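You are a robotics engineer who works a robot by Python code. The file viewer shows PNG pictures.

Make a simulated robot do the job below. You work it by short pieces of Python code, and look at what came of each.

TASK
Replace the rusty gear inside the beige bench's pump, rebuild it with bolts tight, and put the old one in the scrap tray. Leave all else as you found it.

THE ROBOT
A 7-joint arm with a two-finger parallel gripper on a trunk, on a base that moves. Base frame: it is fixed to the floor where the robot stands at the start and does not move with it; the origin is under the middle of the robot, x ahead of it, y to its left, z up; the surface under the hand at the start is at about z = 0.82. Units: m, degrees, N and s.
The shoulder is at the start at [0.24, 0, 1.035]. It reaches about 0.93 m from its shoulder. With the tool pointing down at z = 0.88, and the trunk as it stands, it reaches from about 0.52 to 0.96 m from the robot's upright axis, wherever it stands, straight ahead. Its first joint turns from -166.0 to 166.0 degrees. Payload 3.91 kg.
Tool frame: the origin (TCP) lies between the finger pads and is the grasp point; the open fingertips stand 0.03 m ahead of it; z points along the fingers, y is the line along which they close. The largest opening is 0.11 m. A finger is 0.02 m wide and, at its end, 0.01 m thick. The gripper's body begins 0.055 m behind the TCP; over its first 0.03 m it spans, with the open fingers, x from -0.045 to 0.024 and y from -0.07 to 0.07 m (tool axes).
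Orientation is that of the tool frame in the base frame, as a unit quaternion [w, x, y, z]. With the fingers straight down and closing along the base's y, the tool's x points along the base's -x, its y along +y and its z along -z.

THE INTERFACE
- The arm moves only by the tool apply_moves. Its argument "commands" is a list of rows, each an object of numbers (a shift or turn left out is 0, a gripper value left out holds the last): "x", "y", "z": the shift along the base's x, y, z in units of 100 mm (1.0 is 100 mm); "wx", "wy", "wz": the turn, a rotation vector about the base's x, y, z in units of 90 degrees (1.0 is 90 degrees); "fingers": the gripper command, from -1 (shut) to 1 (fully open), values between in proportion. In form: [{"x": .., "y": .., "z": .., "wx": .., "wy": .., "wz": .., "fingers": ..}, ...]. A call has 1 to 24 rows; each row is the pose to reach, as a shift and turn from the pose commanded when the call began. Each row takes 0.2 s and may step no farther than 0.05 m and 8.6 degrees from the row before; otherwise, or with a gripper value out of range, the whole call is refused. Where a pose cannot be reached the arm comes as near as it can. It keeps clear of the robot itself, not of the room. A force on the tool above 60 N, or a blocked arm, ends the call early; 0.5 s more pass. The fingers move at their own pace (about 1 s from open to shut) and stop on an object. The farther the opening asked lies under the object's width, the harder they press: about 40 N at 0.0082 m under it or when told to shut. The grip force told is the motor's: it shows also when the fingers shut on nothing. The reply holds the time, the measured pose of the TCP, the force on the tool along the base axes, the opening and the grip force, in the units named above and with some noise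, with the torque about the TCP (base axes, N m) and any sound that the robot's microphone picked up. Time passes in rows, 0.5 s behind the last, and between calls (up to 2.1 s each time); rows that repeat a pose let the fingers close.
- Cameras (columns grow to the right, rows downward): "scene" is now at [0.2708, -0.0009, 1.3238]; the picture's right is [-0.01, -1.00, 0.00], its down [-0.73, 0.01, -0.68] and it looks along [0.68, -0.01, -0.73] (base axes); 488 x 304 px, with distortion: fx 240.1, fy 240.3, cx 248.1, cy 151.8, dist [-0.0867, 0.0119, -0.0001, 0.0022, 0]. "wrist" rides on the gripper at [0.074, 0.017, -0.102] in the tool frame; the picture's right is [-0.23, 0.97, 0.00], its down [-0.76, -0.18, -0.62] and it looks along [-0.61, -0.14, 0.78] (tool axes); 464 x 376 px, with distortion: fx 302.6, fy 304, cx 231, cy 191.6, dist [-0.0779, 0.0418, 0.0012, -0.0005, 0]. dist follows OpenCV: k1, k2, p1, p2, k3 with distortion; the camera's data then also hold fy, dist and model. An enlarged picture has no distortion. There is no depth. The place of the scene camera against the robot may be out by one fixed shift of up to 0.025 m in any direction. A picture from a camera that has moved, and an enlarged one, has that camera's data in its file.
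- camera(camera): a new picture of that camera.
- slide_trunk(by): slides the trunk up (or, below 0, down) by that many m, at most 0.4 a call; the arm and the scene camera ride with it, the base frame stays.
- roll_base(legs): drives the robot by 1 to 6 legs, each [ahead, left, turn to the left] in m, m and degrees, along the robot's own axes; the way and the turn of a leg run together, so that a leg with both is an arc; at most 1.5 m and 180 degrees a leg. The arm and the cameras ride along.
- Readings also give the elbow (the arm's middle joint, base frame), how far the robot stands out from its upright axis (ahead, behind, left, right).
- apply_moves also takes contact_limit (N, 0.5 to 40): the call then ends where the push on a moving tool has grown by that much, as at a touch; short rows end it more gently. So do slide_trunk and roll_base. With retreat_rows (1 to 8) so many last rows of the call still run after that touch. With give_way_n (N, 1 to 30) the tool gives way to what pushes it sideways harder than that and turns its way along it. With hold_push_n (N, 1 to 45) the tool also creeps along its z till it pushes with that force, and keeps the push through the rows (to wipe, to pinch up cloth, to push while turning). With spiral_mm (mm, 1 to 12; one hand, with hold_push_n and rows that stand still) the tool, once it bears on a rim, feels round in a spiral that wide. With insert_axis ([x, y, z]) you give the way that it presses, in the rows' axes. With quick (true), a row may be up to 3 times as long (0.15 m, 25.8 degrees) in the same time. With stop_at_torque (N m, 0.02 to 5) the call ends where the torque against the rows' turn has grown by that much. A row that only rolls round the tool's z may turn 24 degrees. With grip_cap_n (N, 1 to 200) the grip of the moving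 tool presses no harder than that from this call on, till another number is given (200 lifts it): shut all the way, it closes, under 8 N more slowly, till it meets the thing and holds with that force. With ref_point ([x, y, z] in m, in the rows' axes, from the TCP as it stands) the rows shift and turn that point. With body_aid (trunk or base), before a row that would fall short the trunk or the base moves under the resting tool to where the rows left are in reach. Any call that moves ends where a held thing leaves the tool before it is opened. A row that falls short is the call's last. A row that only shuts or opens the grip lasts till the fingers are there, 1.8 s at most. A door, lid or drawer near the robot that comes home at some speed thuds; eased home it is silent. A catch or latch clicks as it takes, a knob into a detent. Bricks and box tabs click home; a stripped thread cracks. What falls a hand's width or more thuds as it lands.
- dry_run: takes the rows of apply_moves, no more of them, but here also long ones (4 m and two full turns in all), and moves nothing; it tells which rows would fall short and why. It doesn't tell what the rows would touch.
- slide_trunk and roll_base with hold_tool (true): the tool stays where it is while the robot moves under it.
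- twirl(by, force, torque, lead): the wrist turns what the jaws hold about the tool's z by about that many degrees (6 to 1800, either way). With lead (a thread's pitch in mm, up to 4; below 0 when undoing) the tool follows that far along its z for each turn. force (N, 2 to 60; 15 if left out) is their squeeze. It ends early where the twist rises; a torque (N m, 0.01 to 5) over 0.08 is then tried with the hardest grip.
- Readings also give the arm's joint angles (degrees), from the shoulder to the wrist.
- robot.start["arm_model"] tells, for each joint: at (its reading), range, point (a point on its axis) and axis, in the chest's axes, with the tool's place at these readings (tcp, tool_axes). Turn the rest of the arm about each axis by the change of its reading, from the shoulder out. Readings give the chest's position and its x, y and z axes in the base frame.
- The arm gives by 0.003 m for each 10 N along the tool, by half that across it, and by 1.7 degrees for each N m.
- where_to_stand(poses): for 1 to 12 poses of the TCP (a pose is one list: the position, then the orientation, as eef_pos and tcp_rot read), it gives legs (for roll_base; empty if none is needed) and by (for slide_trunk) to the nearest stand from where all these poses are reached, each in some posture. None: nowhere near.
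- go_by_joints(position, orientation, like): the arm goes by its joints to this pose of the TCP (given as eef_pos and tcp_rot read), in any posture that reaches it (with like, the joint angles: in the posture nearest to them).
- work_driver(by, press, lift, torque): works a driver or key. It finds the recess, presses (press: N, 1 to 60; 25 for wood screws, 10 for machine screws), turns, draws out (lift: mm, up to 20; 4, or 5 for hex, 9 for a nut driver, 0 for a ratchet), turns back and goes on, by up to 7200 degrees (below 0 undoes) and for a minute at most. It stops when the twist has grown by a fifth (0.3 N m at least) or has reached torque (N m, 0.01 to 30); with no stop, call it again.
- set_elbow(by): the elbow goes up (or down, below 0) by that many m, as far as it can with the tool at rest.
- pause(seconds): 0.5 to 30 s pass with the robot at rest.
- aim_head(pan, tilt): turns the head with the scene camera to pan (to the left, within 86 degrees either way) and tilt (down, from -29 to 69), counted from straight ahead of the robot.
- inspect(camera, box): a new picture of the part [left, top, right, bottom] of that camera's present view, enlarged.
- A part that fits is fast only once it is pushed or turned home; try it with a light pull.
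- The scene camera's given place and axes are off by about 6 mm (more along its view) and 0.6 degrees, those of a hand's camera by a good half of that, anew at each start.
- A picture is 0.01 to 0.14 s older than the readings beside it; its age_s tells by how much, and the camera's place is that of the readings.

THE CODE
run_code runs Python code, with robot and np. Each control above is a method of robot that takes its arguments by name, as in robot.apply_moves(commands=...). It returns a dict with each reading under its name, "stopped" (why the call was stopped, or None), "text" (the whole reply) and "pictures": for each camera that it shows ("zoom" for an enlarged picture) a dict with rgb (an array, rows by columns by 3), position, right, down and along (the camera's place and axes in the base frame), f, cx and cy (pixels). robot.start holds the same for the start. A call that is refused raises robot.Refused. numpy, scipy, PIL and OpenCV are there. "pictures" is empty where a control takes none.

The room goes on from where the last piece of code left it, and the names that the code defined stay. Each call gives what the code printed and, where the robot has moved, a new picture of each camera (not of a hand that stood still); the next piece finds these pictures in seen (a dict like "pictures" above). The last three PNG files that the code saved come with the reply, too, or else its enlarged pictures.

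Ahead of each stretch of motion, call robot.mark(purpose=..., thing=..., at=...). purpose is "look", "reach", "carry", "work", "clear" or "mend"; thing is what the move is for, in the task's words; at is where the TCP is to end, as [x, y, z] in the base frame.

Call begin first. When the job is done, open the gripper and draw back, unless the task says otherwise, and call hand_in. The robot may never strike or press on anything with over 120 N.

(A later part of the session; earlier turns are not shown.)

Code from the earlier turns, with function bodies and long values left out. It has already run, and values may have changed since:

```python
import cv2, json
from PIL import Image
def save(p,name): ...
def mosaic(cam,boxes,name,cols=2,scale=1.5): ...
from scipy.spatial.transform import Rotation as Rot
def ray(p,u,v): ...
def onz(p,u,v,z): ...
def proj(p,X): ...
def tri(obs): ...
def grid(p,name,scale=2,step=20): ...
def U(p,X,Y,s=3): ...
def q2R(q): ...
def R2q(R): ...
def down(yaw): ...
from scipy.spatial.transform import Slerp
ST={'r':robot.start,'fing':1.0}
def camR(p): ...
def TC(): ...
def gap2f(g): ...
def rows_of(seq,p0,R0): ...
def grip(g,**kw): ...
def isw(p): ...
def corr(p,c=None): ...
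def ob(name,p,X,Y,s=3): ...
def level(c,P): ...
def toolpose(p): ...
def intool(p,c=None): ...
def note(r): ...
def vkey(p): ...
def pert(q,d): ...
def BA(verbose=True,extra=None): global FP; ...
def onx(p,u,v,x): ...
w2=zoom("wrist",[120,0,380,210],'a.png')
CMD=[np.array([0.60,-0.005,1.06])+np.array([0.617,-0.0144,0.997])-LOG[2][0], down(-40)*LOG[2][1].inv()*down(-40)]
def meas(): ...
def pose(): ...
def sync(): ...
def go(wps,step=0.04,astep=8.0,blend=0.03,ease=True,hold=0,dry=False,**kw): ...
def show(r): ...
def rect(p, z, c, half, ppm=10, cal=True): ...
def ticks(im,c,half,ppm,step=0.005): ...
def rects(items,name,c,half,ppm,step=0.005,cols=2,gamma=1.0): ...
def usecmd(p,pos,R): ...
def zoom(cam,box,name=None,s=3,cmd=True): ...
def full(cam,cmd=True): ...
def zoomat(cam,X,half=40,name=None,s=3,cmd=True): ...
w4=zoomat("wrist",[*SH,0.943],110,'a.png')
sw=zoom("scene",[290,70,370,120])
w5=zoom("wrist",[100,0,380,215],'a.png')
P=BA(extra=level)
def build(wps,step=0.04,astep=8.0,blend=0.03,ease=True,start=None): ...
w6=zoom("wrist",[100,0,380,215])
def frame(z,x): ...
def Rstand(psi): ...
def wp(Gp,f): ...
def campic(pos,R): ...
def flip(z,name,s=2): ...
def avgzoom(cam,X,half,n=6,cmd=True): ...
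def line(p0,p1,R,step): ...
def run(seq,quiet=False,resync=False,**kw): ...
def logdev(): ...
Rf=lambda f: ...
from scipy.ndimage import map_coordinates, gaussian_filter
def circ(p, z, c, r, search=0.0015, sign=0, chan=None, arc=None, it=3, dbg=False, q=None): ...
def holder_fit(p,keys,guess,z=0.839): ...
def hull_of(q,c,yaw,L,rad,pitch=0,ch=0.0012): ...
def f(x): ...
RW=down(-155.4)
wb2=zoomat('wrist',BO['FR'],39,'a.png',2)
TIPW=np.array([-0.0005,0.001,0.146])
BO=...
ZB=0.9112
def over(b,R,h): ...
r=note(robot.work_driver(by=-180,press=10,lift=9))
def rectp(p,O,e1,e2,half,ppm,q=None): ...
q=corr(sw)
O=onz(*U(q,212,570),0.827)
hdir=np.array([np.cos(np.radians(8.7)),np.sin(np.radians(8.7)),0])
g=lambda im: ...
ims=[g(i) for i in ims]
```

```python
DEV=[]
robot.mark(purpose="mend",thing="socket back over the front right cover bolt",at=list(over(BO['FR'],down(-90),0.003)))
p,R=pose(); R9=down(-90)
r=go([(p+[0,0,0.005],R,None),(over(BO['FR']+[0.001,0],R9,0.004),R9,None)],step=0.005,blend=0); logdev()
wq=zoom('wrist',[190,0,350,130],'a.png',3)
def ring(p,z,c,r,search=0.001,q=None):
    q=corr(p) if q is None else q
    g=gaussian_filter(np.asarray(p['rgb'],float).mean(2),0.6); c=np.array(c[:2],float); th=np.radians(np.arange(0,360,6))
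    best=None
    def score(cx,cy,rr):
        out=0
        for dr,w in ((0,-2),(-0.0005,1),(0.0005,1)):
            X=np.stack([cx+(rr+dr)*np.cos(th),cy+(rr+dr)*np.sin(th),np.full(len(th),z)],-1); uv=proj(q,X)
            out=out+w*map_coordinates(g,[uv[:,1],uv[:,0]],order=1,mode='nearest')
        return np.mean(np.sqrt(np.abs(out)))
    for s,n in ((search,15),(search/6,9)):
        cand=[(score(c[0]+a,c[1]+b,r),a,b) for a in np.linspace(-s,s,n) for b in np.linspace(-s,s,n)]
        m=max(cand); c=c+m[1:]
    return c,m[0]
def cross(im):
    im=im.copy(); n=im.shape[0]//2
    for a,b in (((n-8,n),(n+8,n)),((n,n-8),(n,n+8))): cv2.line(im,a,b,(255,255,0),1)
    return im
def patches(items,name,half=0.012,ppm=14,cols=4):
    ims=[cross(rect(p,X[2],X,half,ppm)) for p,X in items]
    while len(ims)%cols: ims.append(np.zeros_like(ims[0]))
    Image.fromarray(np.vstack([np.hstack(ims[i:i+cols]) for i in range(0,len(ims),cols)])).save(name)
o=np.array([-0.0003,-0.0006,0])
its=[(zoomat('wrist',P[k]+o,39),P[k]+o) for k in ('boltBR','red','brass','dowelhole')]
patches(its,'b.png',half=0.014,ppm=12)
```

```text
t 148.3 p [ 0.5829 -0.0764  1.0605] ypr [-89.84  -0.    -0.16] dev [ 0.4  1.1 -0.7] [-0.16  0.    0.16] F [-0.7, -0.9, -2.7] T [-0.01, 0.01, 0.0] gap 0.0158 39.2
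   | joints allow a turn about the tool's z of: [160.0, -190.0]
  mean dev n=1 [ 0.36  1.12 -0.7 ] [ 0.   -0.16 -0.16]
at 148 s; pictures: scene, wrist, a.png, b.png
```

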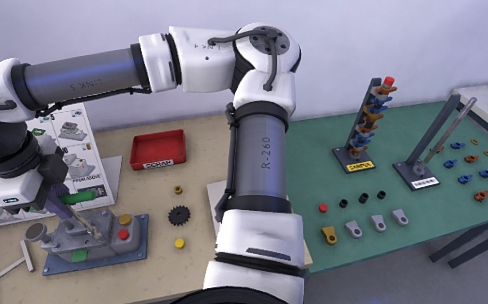

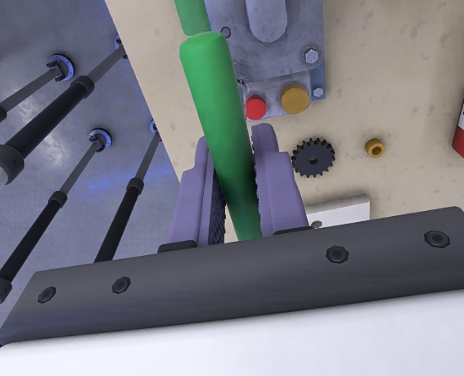

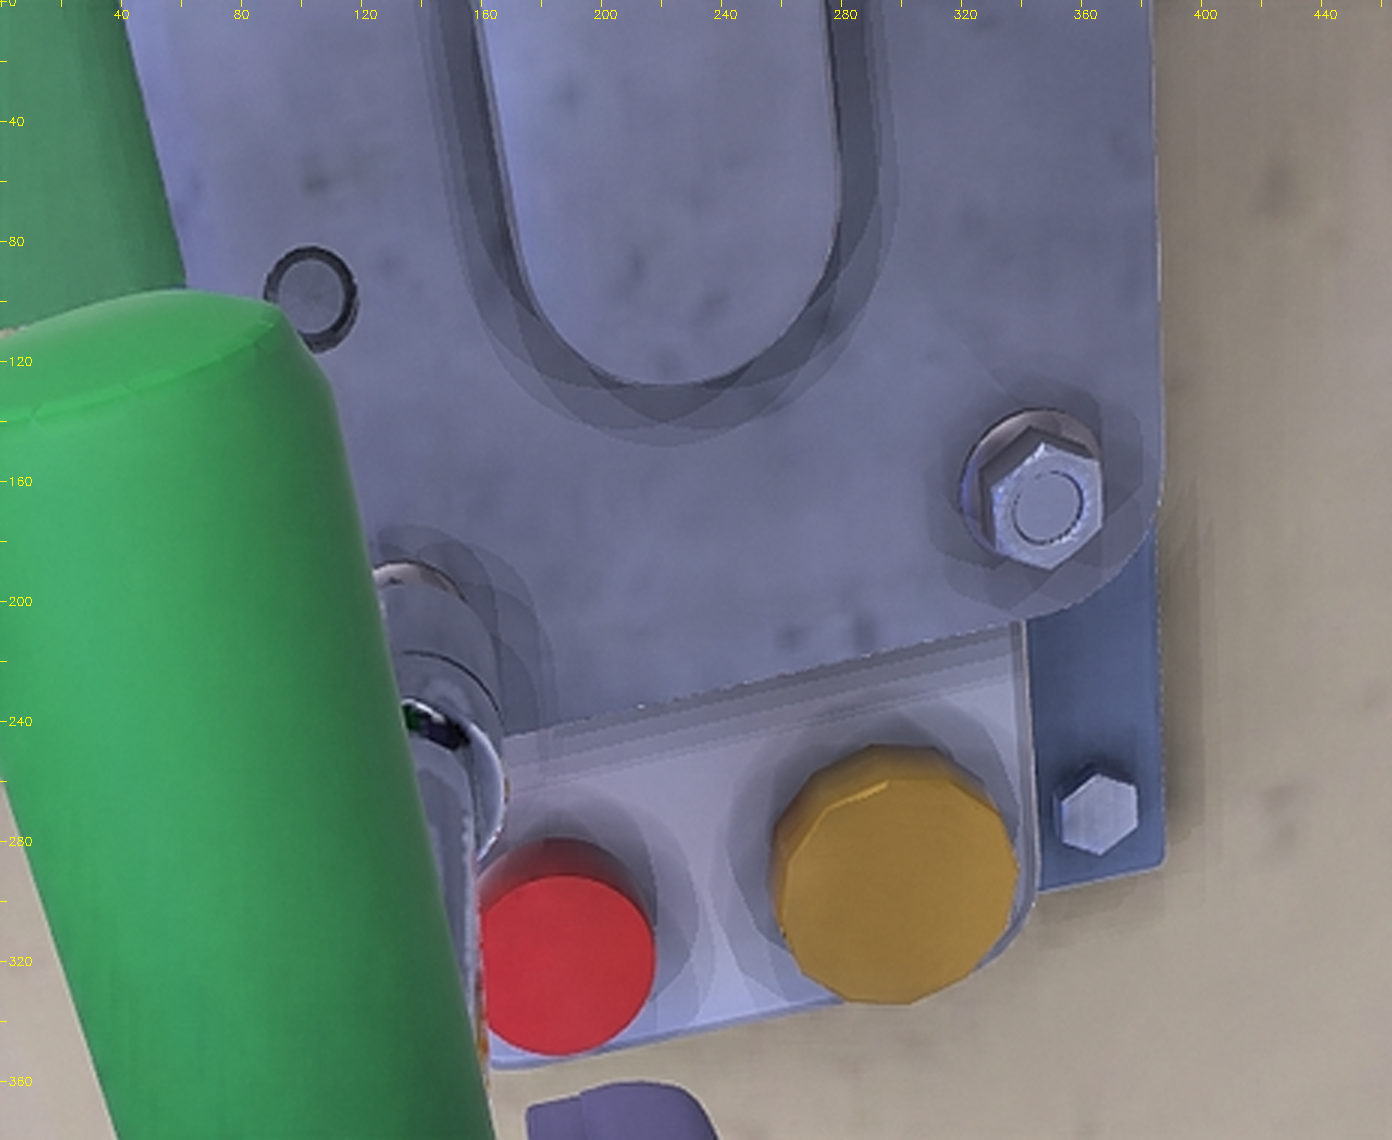

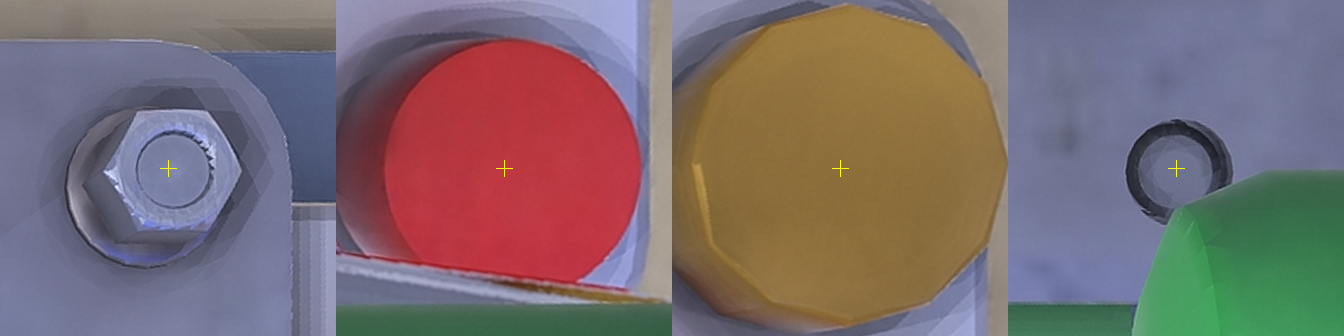

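```python
def tipw():
    p,R=pose(); return p+R.apply(TIPW)
robot.mark(purpose="work",thing="front right cover bolt: loosen it",at=list(over(BO['FR'],R9,-0.006)))
b=np.array([0.5833,-0.0785]); a=over(b,R9,0.003)
r=run([(a,R9,ST['fing'])]+line(a,over(b,R9,-0.011),R9,0.002),contact_limit=5); logdev(); print('tip',tipw(),'depth',ZB-tipw()[2])
sb=zoomat('scene',[*BO['FR'],0.92],40,'a.png',2)
```

```text
t 149.6 p [ 0.5826 -0.078   1.0575] ypr [-89.84  -0.16   0.  ] dev [ 0.3 -0.   0. ] [ 0.   -0.16  0.16] F [0.4, 0.0, 0.0] T [0.0, -0.01, -0.01] gap 0.0158 40.2
   | joints allow a turn about the tool's z of: [160.0, -190.0] | stopped in row 4: the force on the tool changed by as much as was asked; the commanded pose now lies on the row's line, as far along as the tool got
  mean dev n=2 [ 0.33  0.55 -0.35] [-0.08 -0.08 -0.16]
tip [ 0.5833 -0.0785  0.9115] depth -0.00027085501877988083
at 150 s; pictures: scene, wrist, a.png
```

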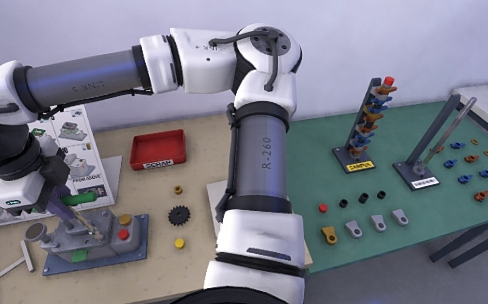

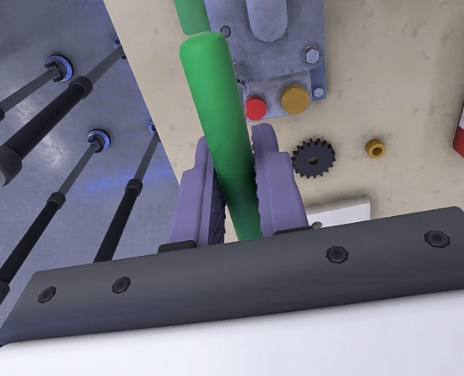

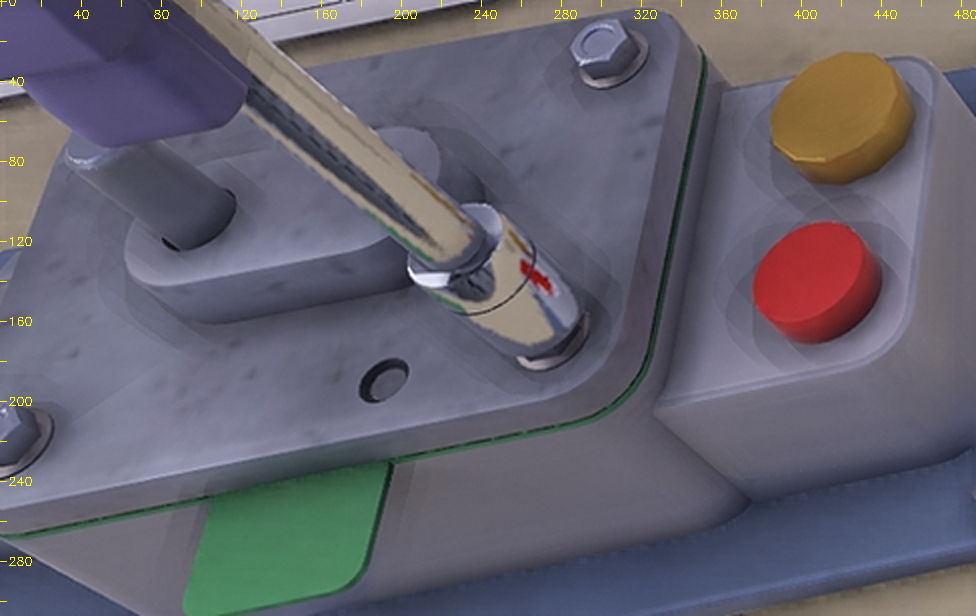

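```python
p,R=pose(); Rkeep=R
r=run([(p,R,ST['fing'])]*2,hold_push_n=5,spiral_mm=2.0,resync=True); print('tip',tipw(),'depth',ZB-tipw()[2])
sb=zoomat('scene',[*BO['FR'],0.92],40,'a.png',2)
wb3=zoom('wrist',[170,20,310,135],'b.png',2)
```

```text
t 167.4 p [ 0.583  -0.0793  1.05  ] ypr [-89.35   0.     0.49] dev [ 0.7 -1.3 -7.4] [0.49 0.   0.65] F [1.0, -0.1, -1.1] T [0.03, -0.03, 0.0] gap 0.0158 39.9
   | mean force: [0.05, -0.04, 2.95] | joints allow a turn about the tool's z of: [170.0, -180.0] | the tool went since the first touch: [0.001, -0.0009, -0.0075] | stopped in row 2: it sank and bears again, or is held from two sides; the commanded pose is now the measured one
tip [ 0.584  -0.0786  0.904 ] depth 0.007165898442048624
at 167 s; pictures: scene, wrist, a.png, b.png
```

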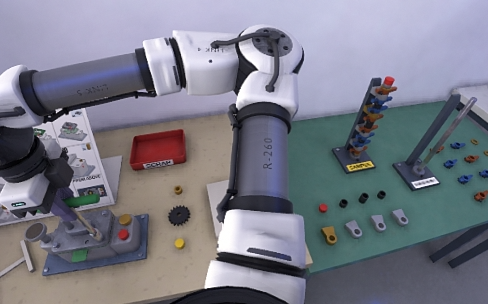

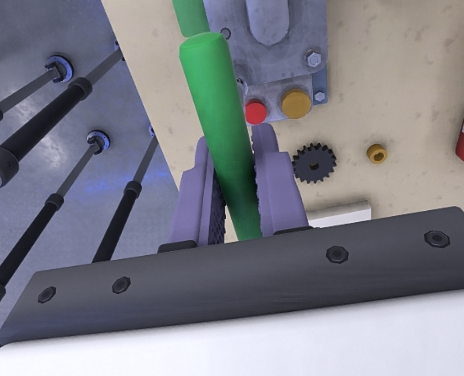

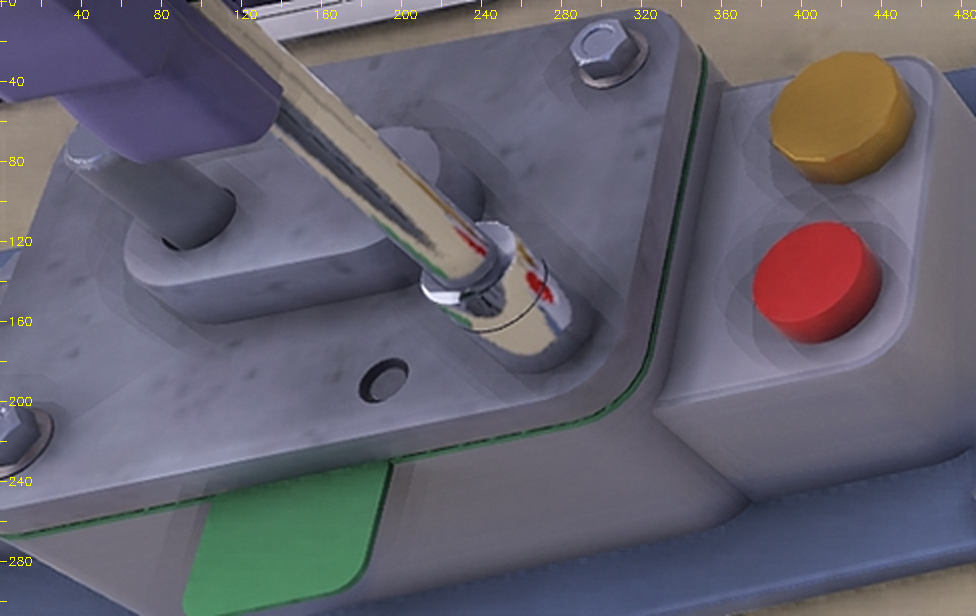

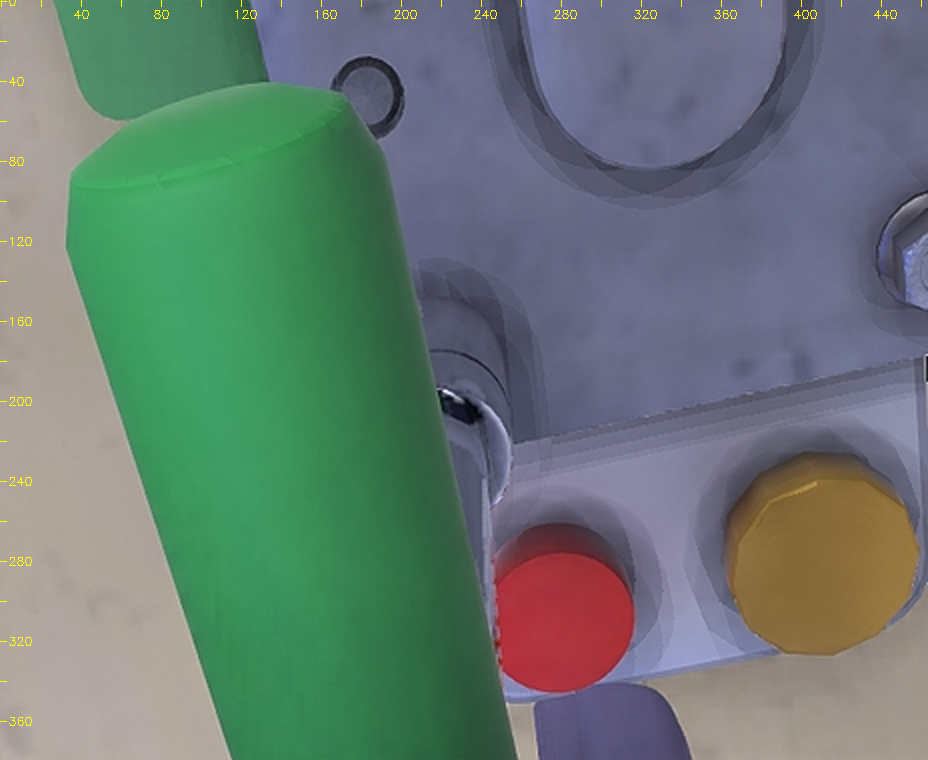

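```python
TIPW=np.array([0.0002,0.0003,0.146])
def turnseq(deg,step=8.0,dz=0.0,tip=None):
    p,R=pose(); c=p+R.apply(TIPW if tip is None else tip); n=max(1,int(np.ceil(abs(deg)/step))); out=[]
    for i in range(1,n+1):
        D=Rot.from_euler('z',deg*i/n,degrees=True); out.append((c+D.apply(p-c)+[0,0,dz*i/n],D*R,ST['fing']))
    return out
for k in range(4):
    r=run(turnseq(3,3))
    if k and abs(r['ft_torque'][2])<0.6*abs(last): break
    last=r['ft_torque'][2]
wb3=zoom('wrist',[170,20,310,135],'b.png',2)
```

```text
t 167.9 p [ 0.583  -0.0792  1.0501] ypr [-86.44   0.01   0.32] dev [-0.1  0.2  0.1] [-0.16 -0.02 -0.08] F [0.0, -0.1, 1.4] T [-0.02, -0.05, -0.01] gap 0.0158 40.0
   | joints allow a turn about the tool's z of: [170.0, -180.0]
t 168.3 p [ 0.5828 -0.079   1.0502] ypr [-83.68   0.09   0.24] dev [-0.3  0.4  0.2] [-0.25  0.04 -0.32] F [-0.3, 1.2, -0.2] T [-0.09, 0.0, -0.14] gap 0.0158 40.2
   | joints allow a turn about the tool's z of: [170.0, -180.0]
t 168.7 p [ 0.5831 -0.0783  1.0502] ypr [-80.92   0.01   0.16] dev [-0.2  1.   0.2] [-0.32 -0.06 -0.57] F [-0.9, 1.3, 0.7] T [-0.01, 0.01, -0.12] gap 0.0158 39.7
   | joints allow a turn about the tool's z of: [170.0, -170.0]
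t 169.2 p [ 0.5828 -0.0784  1.0507] ypr [-77.34   0.11   0.23] dev [-0.5  1.   0.7] [-0.24  0.    0.01] F [-0.5, 1.2, -0.5] T [-0.02, 0.01, -0.1] gap 0.0158 40.5
   | joints allow a turn about the tool's z of: [180.0, -170.0]
at 169 s; pictures: scene, wrist, b.png
```

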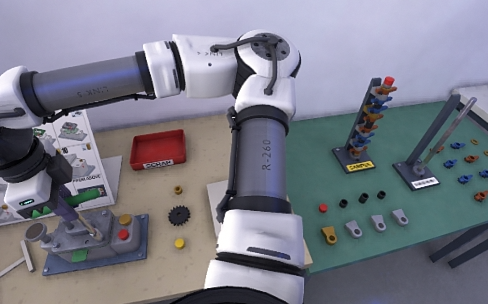

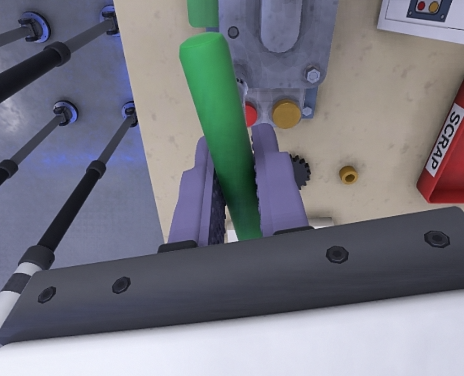

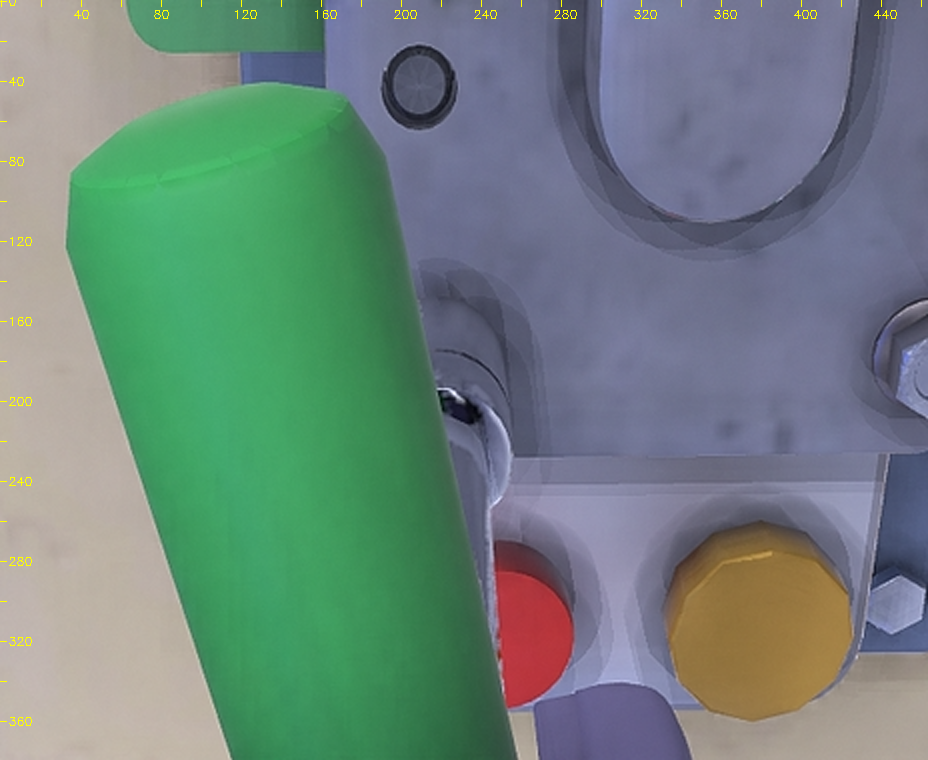

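```python
r=run(turnseq(60,8,dz=0.0003),stop_at_torque=0.3)
p,R=pose()
r=run(turnseq(-2,3)+[(p+[0,0,0.004*i],Rot.from_euler('z',-2,degrees=True)*R,ST['fing']) for i in range(1,6)],contact_limit=8)
DEV=[]; logdev()
sb=zoomat('scene',[*BO['FR'],0.92],40,'a.png',2)
wb3=zoom('wrist',[170,20,310,135],'b.png',2)
```

```text
t 171.1 p [ 0.585  -0.0781  1.0496] ypr [-17.36   0.1    0.13] dev [ 0.4  0.5 -0.7] [-0.02 -0.37 -0.01] F [-0.6, 0.3, 0.5] T [0.01, -0.01, -0.03] gap 0.0158 39.6
   | joints allow a turn about the tool's z of: [240.0, -110.0]
t 172.6 p [ 0.5842 -0.0778  1.0707] ypr [-19.45   0.09   0.13] dev [-0.4  0.8  0.4] [-0.03 -0.36 -0.1 ] F [-0.2, 0.2, -1.4] T [0.01, 0.01, 0.0] gap 0.0158 40.2
   | joints allow a turn about the tool's z of: [240.0, -110.0]
  mean dev n=1 [-0.43  0.79  0.36] [-0.09 -0.35  0.1 ]
at 173 s; pictures: scene, wrist, a.png, b.png
```

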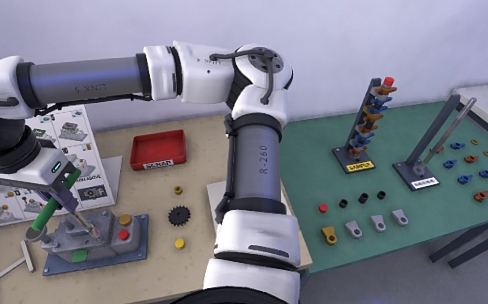

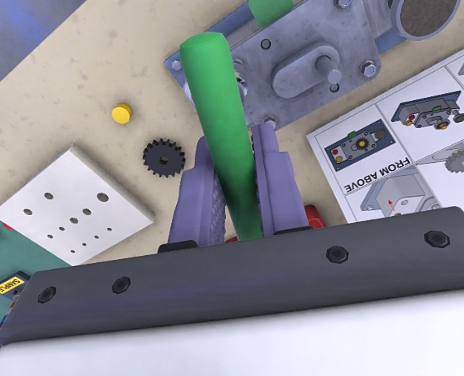

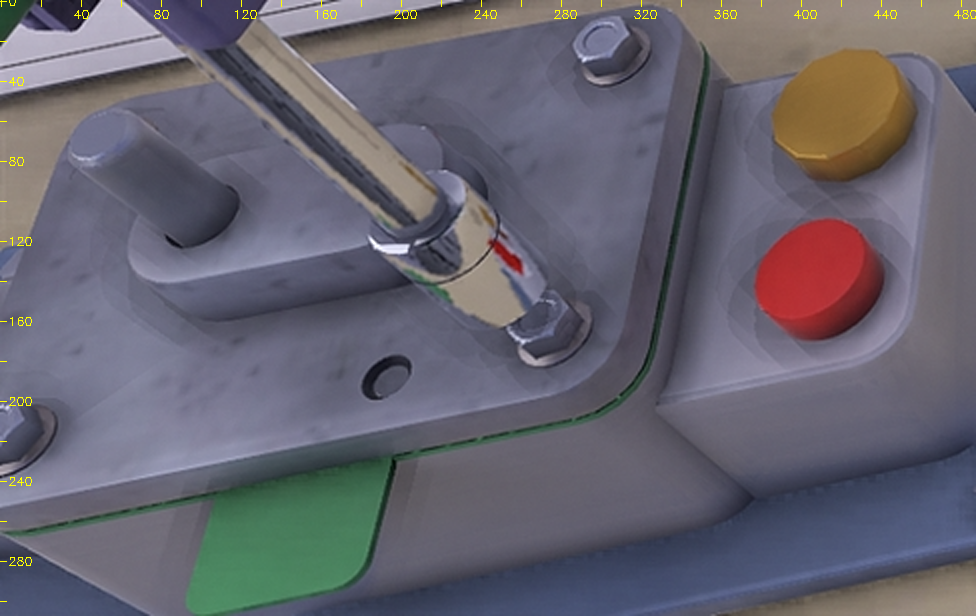

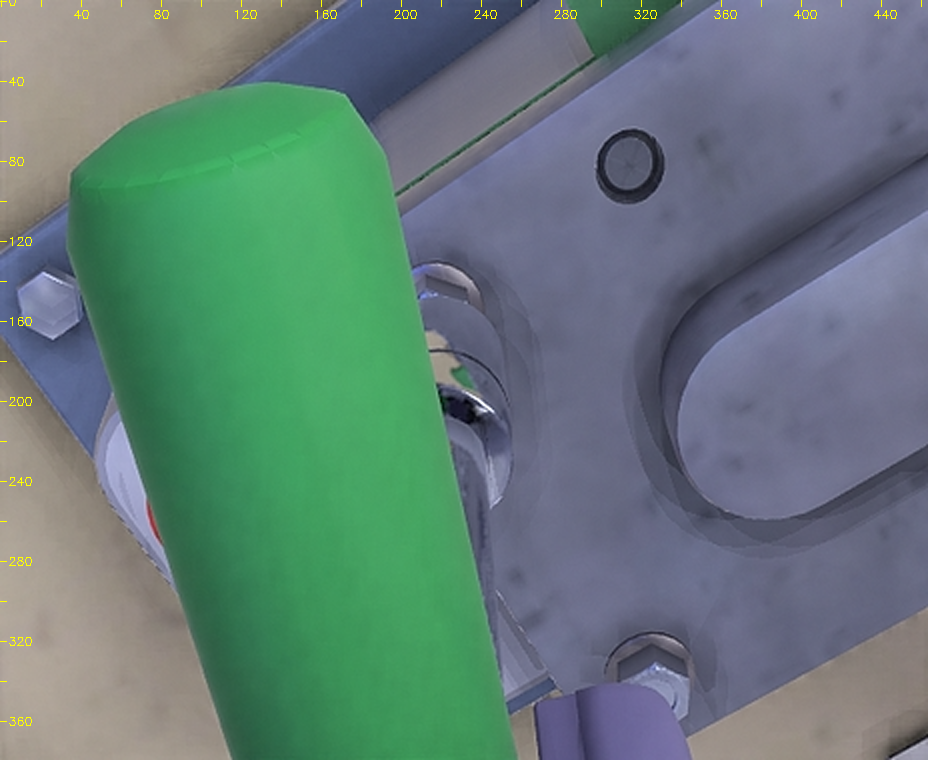

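```python
CMD[1]=CMD[1]*Rot.from_rotvec(np.radians([0,-0.27,0.15])); DEV=[]
P['dowel2']=np.array([0.6475,-0.0100,0.903])
print(circ(w5,0.903,P['dowel2'],0.0043,sign=1,arc=[(-90,130)],search=0.002),circ(w6,0.903,P['dowel2'],0.0043,sign=1,search=0.002),circ(w5,0.903,P['dowelhole'],0.0043,sign=1))
OFF=np.array([-0.0003,-0.0011,0])
def bolt(k): return (P['bolt'+k]+OFF)[:2]
robot.mark(purpose="carry",thing="T-handle wrench to the back right cover bolt",at=list(over(bolt('BR'),R9,0.003)))
r=go([(over(bolt('BR'),R9,0.012),R9,None),(over(bolt('BR'),R9,0.003),R9,None)],step=0.02,blend=0.004); logdev()
its=[(zoomat('wrist',P[k]+OFF,39),P[k]+OFF) for k in ('boltFR','red','brass','dowelhole')]
patches(its,'b.png',half=0.014,ppm=12)
wb3=zoomat('wrist',[*bolt('BR'),0.91],39,'a.png',2)
```

```text
(array([ 0.6479, -0.0098]), np.float64(0.0044320447662529044), 8.182339107179384e-05) (array([ 0.6475, -0.0091]), np.float64(0.004500496745260598), 0.00026562615580847694) (array([ 0.582 , -0.0466]), np.float64(0.004445993260397563), 7.869604583856217e-05)
t 175.2 p [ 0.6452 -0.0771  1.0601] ypr [-89.68   0.24  -0.08] dev [ 0.3  1.3 -0.1] [-0.08  0.24  0.32] F [-0.8, -0.3, -1.3] T [0.02, 0.02, 0.02] gap 0.0158 39.6
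   | joints allow a turn about the tool's z of: [170.0, -170.0]
  mean dev n=1 [ 0.33  1.31 -0.07] [ 0.24 -0.08 -0.32]
at 175 s; pictures: scene, wrist, b.png, a.png
```

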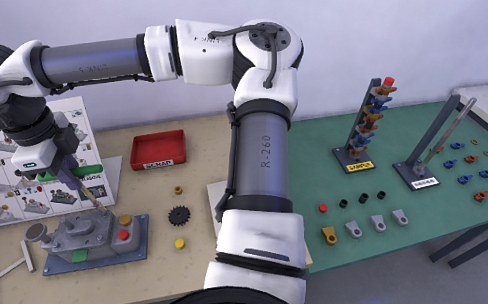

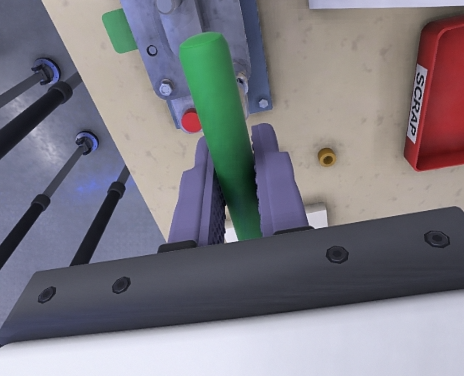

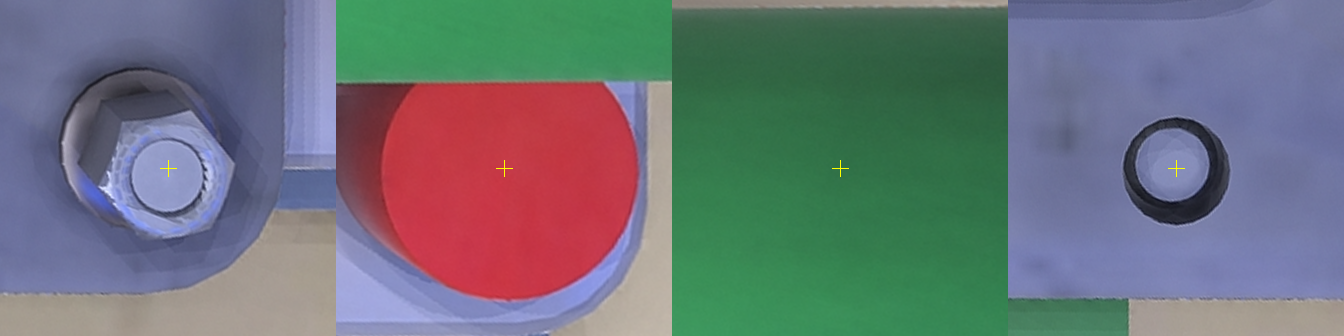

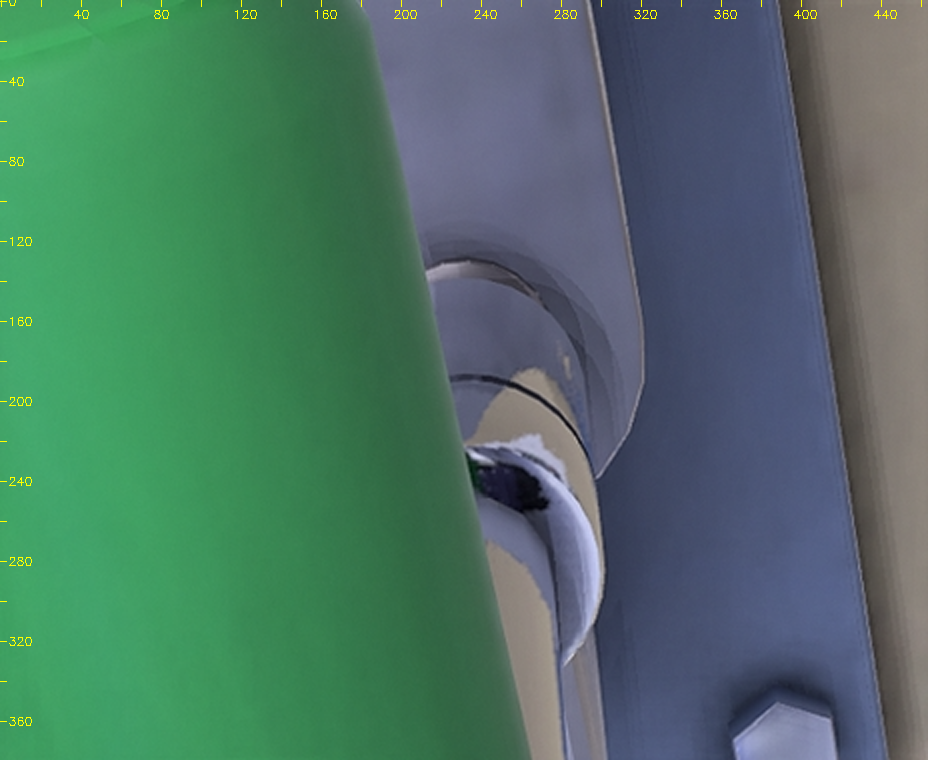

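```python
def sockfit(name=None):
    z=avgzoom('wrist',tipw()+[0,0,0.015],39,n=3); qt=intool(z)
    g=gaussian_filter(np.asarray(z['rgb'],float).mean(2),0.6); th=np.radians(np.arange(0,75,2))
    def sc(cx,cy):
        o=0
        for dr,w in ((0,-2),(-0.0004,1),(0.0004,1)):
            uv=proj(qt,np.stack([cx+(0.008+dr)*np.cos(th),cy+(0.008+dr)*np.sin(th),np.full(len(th),0.1235)],-1)); o=o+w*map_coordinates(g,[uv[:,1],uv[:,0]],order=1)
        return np.mean(np.clip(o,-40,60))
    m=max((sc(a,b),a,b) for a in np.arange(-0.003,0.003,0.00008) for b in np.arange(-0.003,0.003,0.00008))
    if name:
        im=cv2.resize(np.asarray(z['rgb']).astype(np.uint8),None,fx=2,fy=2,interpolation=cv2.INTER_CUBIC); t=np.linspace(0,2*np.pi,60)
        for zz in (0.146,0.1235,0.113):
            for u,v in proj(qt,np.stack([m[1]*zz/0.1235+0.008*np.cos(t),m[2]*zz/0.1235+0.008*np.sin(t),np.full(60,zz)],-1)): cv2.circle(im,(int(round((u+.5)*2-.5)),int(round((v+.5)*2-.5))),1,(255,0,0),-1)
        Image.fromarray(im).save(name)
    return np.array([m[1],m[2],0.1235])*0.146/0.1235,m[0]
print(sockfit('a.png'))
```

```text
(array([0.0008, 0.0006, 0.146 ]), np.float64(58.23179578919565))
at 175 s; pictures: a.png
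```

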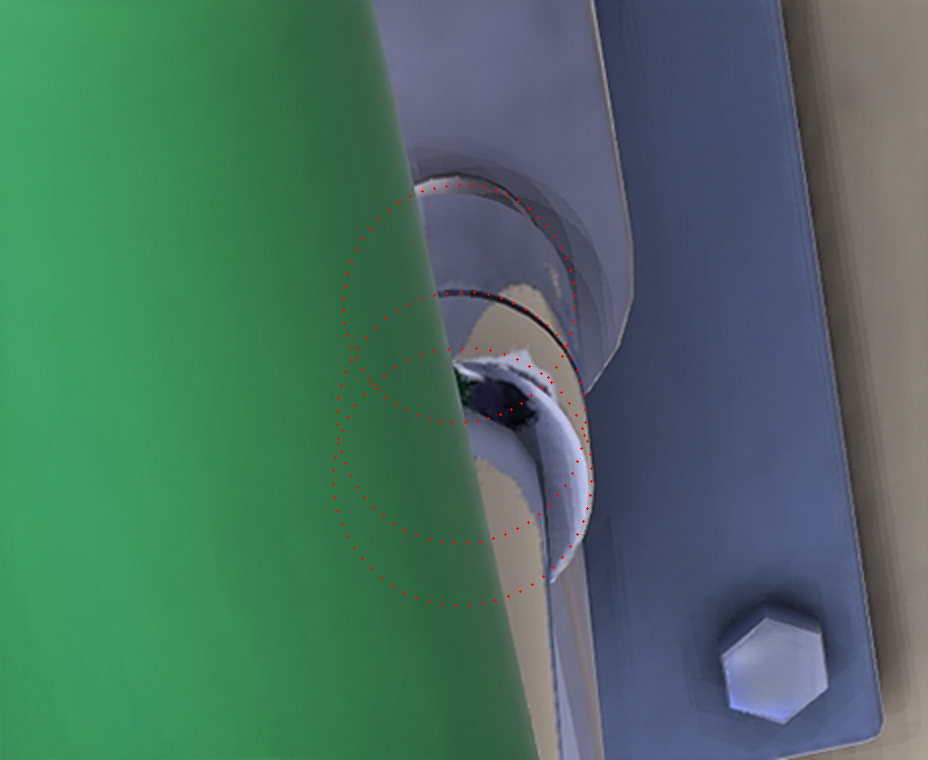

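```python
TIPW=np.array([0.0003,0.0006,0.146])
OFF=OFF+[-0.00035,-0.00015,0]
robot.mark(purpose="work",thing="back right cover bolt: loosen it",at=list(over(bolt('BR'),R9,-0.007)))
def seat(b,R,zb=ZB):
    a=over(b,R,0.003+zb-ZB)
    r=run([(a,R,ST['fing'])]+line(a,a+[0,0,-0.014],R,0.002),contact_limit=5); d=zb-tipw()[2]; print('depth',round(d*1000,1))
    if d<0.004:
        p,R=pose(); t0=r['clock']
        r=run([(p,R,ST['fing'])]*2,hold_push_n=5,spiral_mm=1.2,resync=True); CMD[1]=Slerp([0,1],Rot.concatenate([R,CMD[1]]))(0.5)
        d=zb-tipw()[2]; print('depth',round(d*1000,1),'took',r['clock']-t0)
    return d
d=seat(bolt('BR'),R9)
its=[(zoomat('wrist',P[k]+OFF,39),P[k]+OFF) for k in ('boltFR','red','brass','dowelhole')]
patches(its,'b.png',half=0.014,ppm=12); print(sockfit(),tipw(),bolt('BR'))
```

```text
t 176.7 p [ 0.6447 -0.0773  1.0575] ypr [-89.6    0.08   0.08] dev [0.5 1.3 0. ] [0.08 0.08 0.4 ] F [-0.1, 0.4, -1.4] T [-0.01, -0.01, 0.0] gap 0.0158 39.9
   | joints allow a turn about the tool's z of: [170.0, -170.0] | stopped in row 5: the force on the tool changed by as much as was asked; the commanded pose now lies on the row's line, as far along as the tool got
depth -0.3
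t 183.4 p [ 0.6448 -0.0766  1.049 ] ypr [-88.87  -0.08  -0.08] dev [ 0.5  2.  -8.5] [-0.08 -0.08  1.13] F [-0.2, 0.6, 0.0] T [0.01, 0.0, -0.01] gap 0.0158 40.5
   | mean force: [-0.11, -0.19, 2.54] | joints allow a turn about the tool's z of: [180.0, -170.0] | the tool went since the first touch: [0.0, 0.0004, -0.0073] | stopped in row 2: it sank and bears again, or is held from two sides; the commanded pose is now the measured one
depth 8.2 took 6.700000000000017
(array([-0.    ,  0.0007,  0.146 ]), np.float64(58.36217388792619)) [ 0.6455 -0.0764  0.903 ] [ 0.6449 -0.0783]
at 183 s; pictures: scene, wrist, b.png
```

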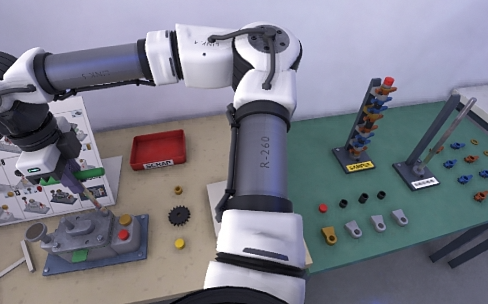

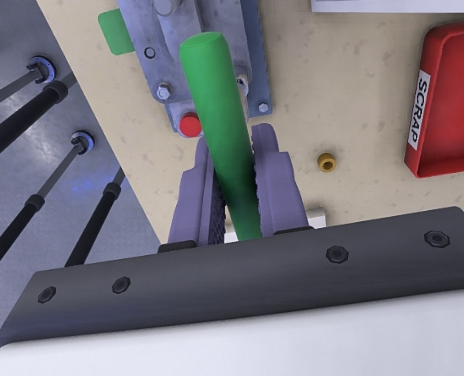

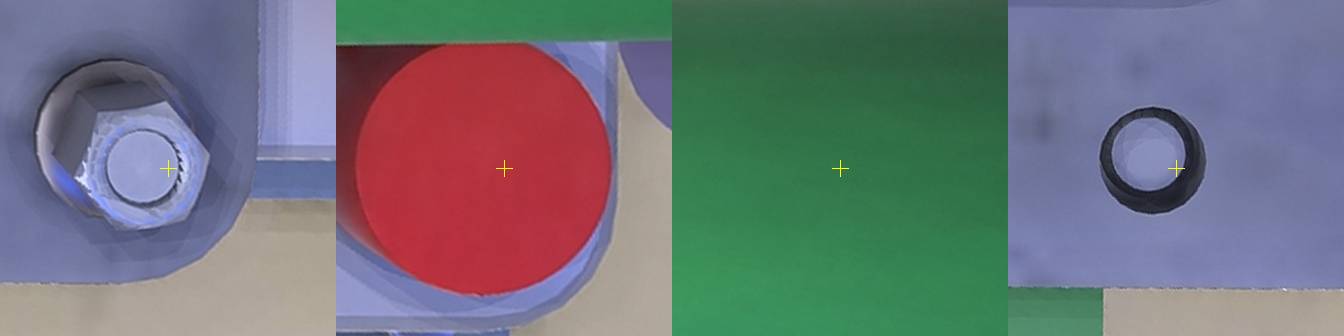

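```python
TIPW=np.array([0.0,0.0006,0.146])
r=run(turnseq(24,3),stop_at_torque=0.25)
```

```text
t 185.8 p [ 0.6454 -0.0764  1.0494] ypr [-64.93   0.06  -0.1 ] dev [0.6 0.5 0.5] [-0.08  0.12  0.5 ] F [0.0, 0.2, 0.6] T [-0.03, 0.03, -0.06] gap 0.0158 39.2
   | joints allow a turn about the tool's z of: [200.0, -150.0]
at 186 s; pictures: scene, wrist
```

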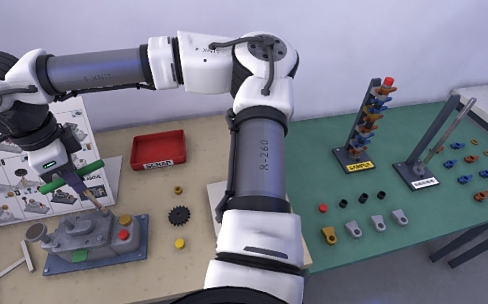

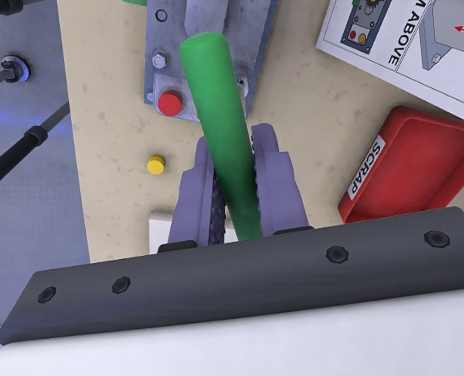

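```python
def unseat(deg):
    sq=turnseq(deg,8,dz=0.0002); p,R,_=sq[-1]; R2=Rot.from_euler('z',-2*np.sign(deg),degrees=True)*R
    r=run(sq,stop_at_torque=0.5)
    r=run([(p+[0,0,0.005*i],R2,ST['fing']) for i in range(0,5)],contact_limit=8); return r
unseat(40)
OFF=OFF+[0.0004,0.0018,0]
CMD[1]=CMD[1]*Rot.from_rotvec(np.radians([0,0,-0.45])); DEV=[]
def hover(k):
    robot.mark(purpose="carry",thing="T-handle wrench to the next cover bolt",at=list(over(bolt(k),R9,0.003)))
    r=go([(over(bolt(k),R9,0.014),R9,None),(over(bolt(k),R9,0.003),R9,None)],step=0.025,blend=0.004); logdev()
hover('BL')
P['dowel2']=np.array([0.6475,-0.0097,0.903])
its=[(zoomat('wrist',P[k]+OFF,39),P[k]+OFF) for k in ('boltFL','boltBR','dowel2','dowelhole')]
patches(its,'b.png',half=0.014,ppm=12); print(sockfit(),tipw(),bolt('BL'))
```

```text
t 187.1 p [ 0.645  -0.0774  1.0503] ypr [-24.6   -0.14   0.09] dev [-0.  -0.1  1.1] [ 0.07 -0.08  0.84] F [0.2, -0.2, 0.3] T [-0.02, 0.05, -0.02] gap 0.0158 40.1
   | joints allow a turn about the tool's z of: [240.0, -110.0]
t 188.4 p [ 0.6443 -0.0766  1.0699] ypr [-26.82   0.    -0.  ] dev [-0.8  0.7  0.7] [-0.02  0.05  0.61] F [0.5, -0.5, -1.7] T [-0.01, 0.03, -0.01] gap 0.0158 40.3
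   | joints allow a turn about the tool's z of: [240.0, -110.0]
t 190.8 p [0.6442 0.0213 1.0611] ypr [-89.84  -0.08   0.08] dev [-0.2 -0.2  0.9] [ 0.08 -0.08  0.16] F [-0.4, 0.3, -1.8] T [0.06, -0.03, -0.02] gap 0.0158 39.7
   | joints allow a turn about the tool's z of: [170.0, -170.0]
  mean dev n=1 [-0.21 -0.17  0.93] [-0.08  0.08 -0.16]
(array([-0.0001,  0.0007,  0.146 ]), np.float64(54.6671870853123)) [0.645  0.0215 0.9142] [0.645  0.0215]
at 191 s; pictures: scene, wrist, b.png
```

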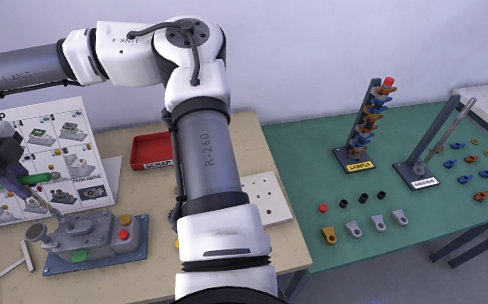

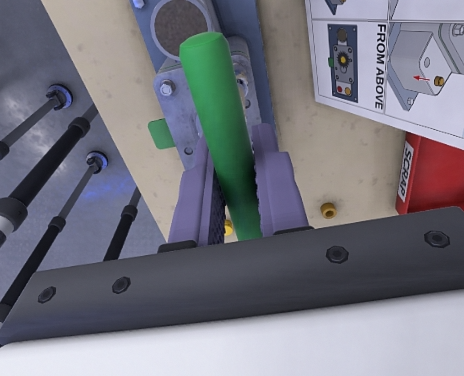

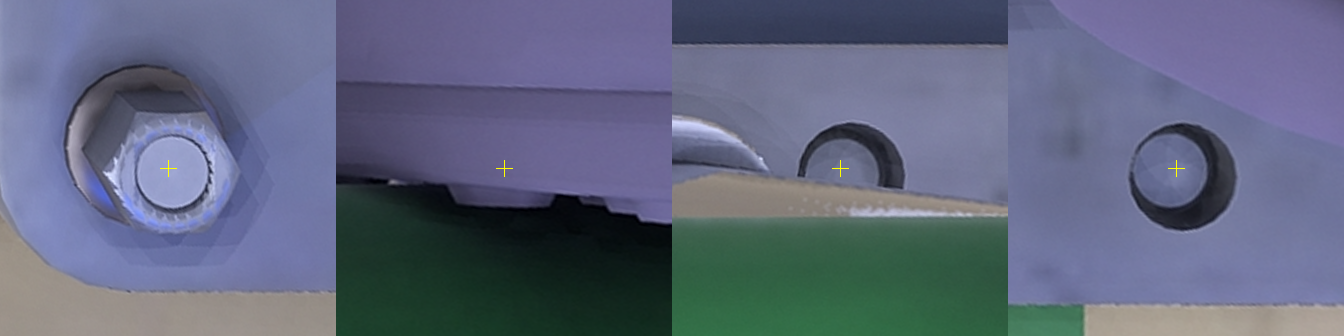

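```python
OFF=OFF+[-0.0006,-0.00055,0]; TIPW=np.array([-0.0001,0.0007,0.146])
robot.mark(purpose="work",thing="back left cover bolt: loosen it",at=list(over(bolt('BL'),R9,-0.007)))
d=seat(bolt('BL'),R9)
if d>0.005:
    r=run(turnseq(8,3),stop_at_torque=0.25)
    dOff=tipw()[:2]-bolt('BL'); print(dOff)
```

```text
t 192.5 p [0.6435 0.0208 1.0573] ypr [-89.84  -0.16   0.  ] dev [-0.2 -0.2  0. ] [ 0.   -0.16  0.16] F [-0.3, 0.3, 0.8] T [-0.02, 0.0, -0.01] gap 0.0158 40.4
   | joints allow a turn about the tool's z of: [170.0, -180.0] | stopped in row 6: the force on the tool changed by as much as was asked; the commanded pose now lies on the row's line, as far along as the tool got
depth -0.1
t 208.4 p [0.6461 0.0208 1.0494] ypr [-90.16   0.57   0.08] dev [ 2.5 -0.3 -7.9] [ 0.08  0.57 -0.16] F [-0.3, -0.4, -0.8] T [0.0, 0.01, -0.01] gap 0.0158 40.6
   | mean force: [0.02, -0.09, 3.11] | joints allow a turn about the tool's z of: [170.0, -170.0] | the tool went since the first touch: [0.0024, 0.0003, -0.0072] | stopped in row 2: it sank and bears again, or is held from two sides; the commanded pose is now the measured one
depth 7.8 took 15.900000000000006
t 209.4 p [0.6465 0.0208 1.0493] ypr [-82.62   0.47  -0.19] dev [ 0.4  0.  -0.1] [-0.2   0.19 -0.54] F [0.0, 0.3, 0.4] T [-0.01, 0.03, -0.16] gap 0.0158 39.9
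   | joints allow a turn about the tool's z of: [180.0, -170.0]
[ 0.0017 -0.0002]
at 209 s; pictures: scene, wrist
```

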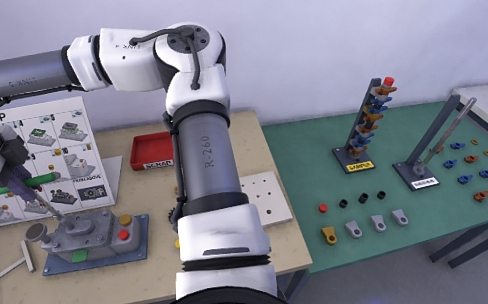

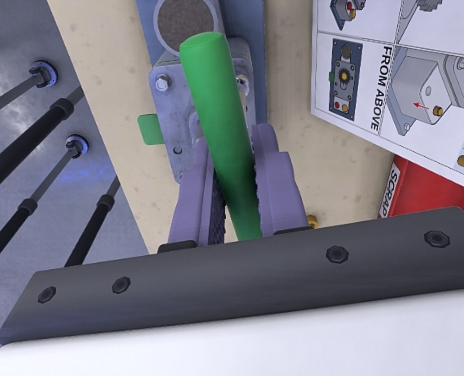

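```python
print(sockfit())
unseat(56)
CMD[1]=CMD[1]*Rot.from_rotvec(np.radians([0.2,-0.1,0.1])); DEV=[]
hover('FL')
its=[(zoomat('wrist',P[k]+OFF,39),P[k]+OFF) for k in ('boltBL','boltBR','dowel2','strainer')]
patches(its,'b.png',half=0.014,ppm=12); print(sockfit(),tipw(),bolt('FL'))
```

```text
(array([-0.0001,  0.0013,  0.146 ]), np.float64(58.76819392403363))
t 211.2 p [0.6464 0.0211 1.0495] ypr [-26.13   0.22  -0.42] dev [ 0.3  0.3 -0.1] [-0.18  0.05 -0.05] F [-0.4, 0.7, -1.9] T [-0.04, 0.0, -0.01] gap 0.0158 39.8
   | joints allow a turn about the tool's z of: [240.0, -110.0]
t 212.6 p [0.6452 0.0214 1.0704] ypr [-28.24   0.47  -0.47] dev [-0.9  0.6  0.8] [-0.24  0.3  -0.16] F [0.2, -0.5, -2.3] T [0.0, 0.01, 0.0] gap 0.0158 39.8
   | joints allow a turn about the tool's z of: [230.0, -110.0]
t 215.0 p [0.5813 0.0216 1.0602] ypr [-90.     0.16   0.16] dev [-0.5  0.8  0. ] [0.16 0.16 0.  ] F [0.1, 0.5, -1.7] T [0.02, 0.01, -0.01] gap 0.0158 40.0
   | joints allow a turn about the tool's z of: [160.0, -190.0]
  mean dev n=1 [-0.49  0.81  0.01] [0.16 0.16 0.  ]
(array([0.0001, 0.0015, 0.146 ]), np.float64(60.0)) [0.5825 0.0207 0.9142] [0.5825 0.0207]
at 215 s; pictures: scene, wrist, b.png
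```

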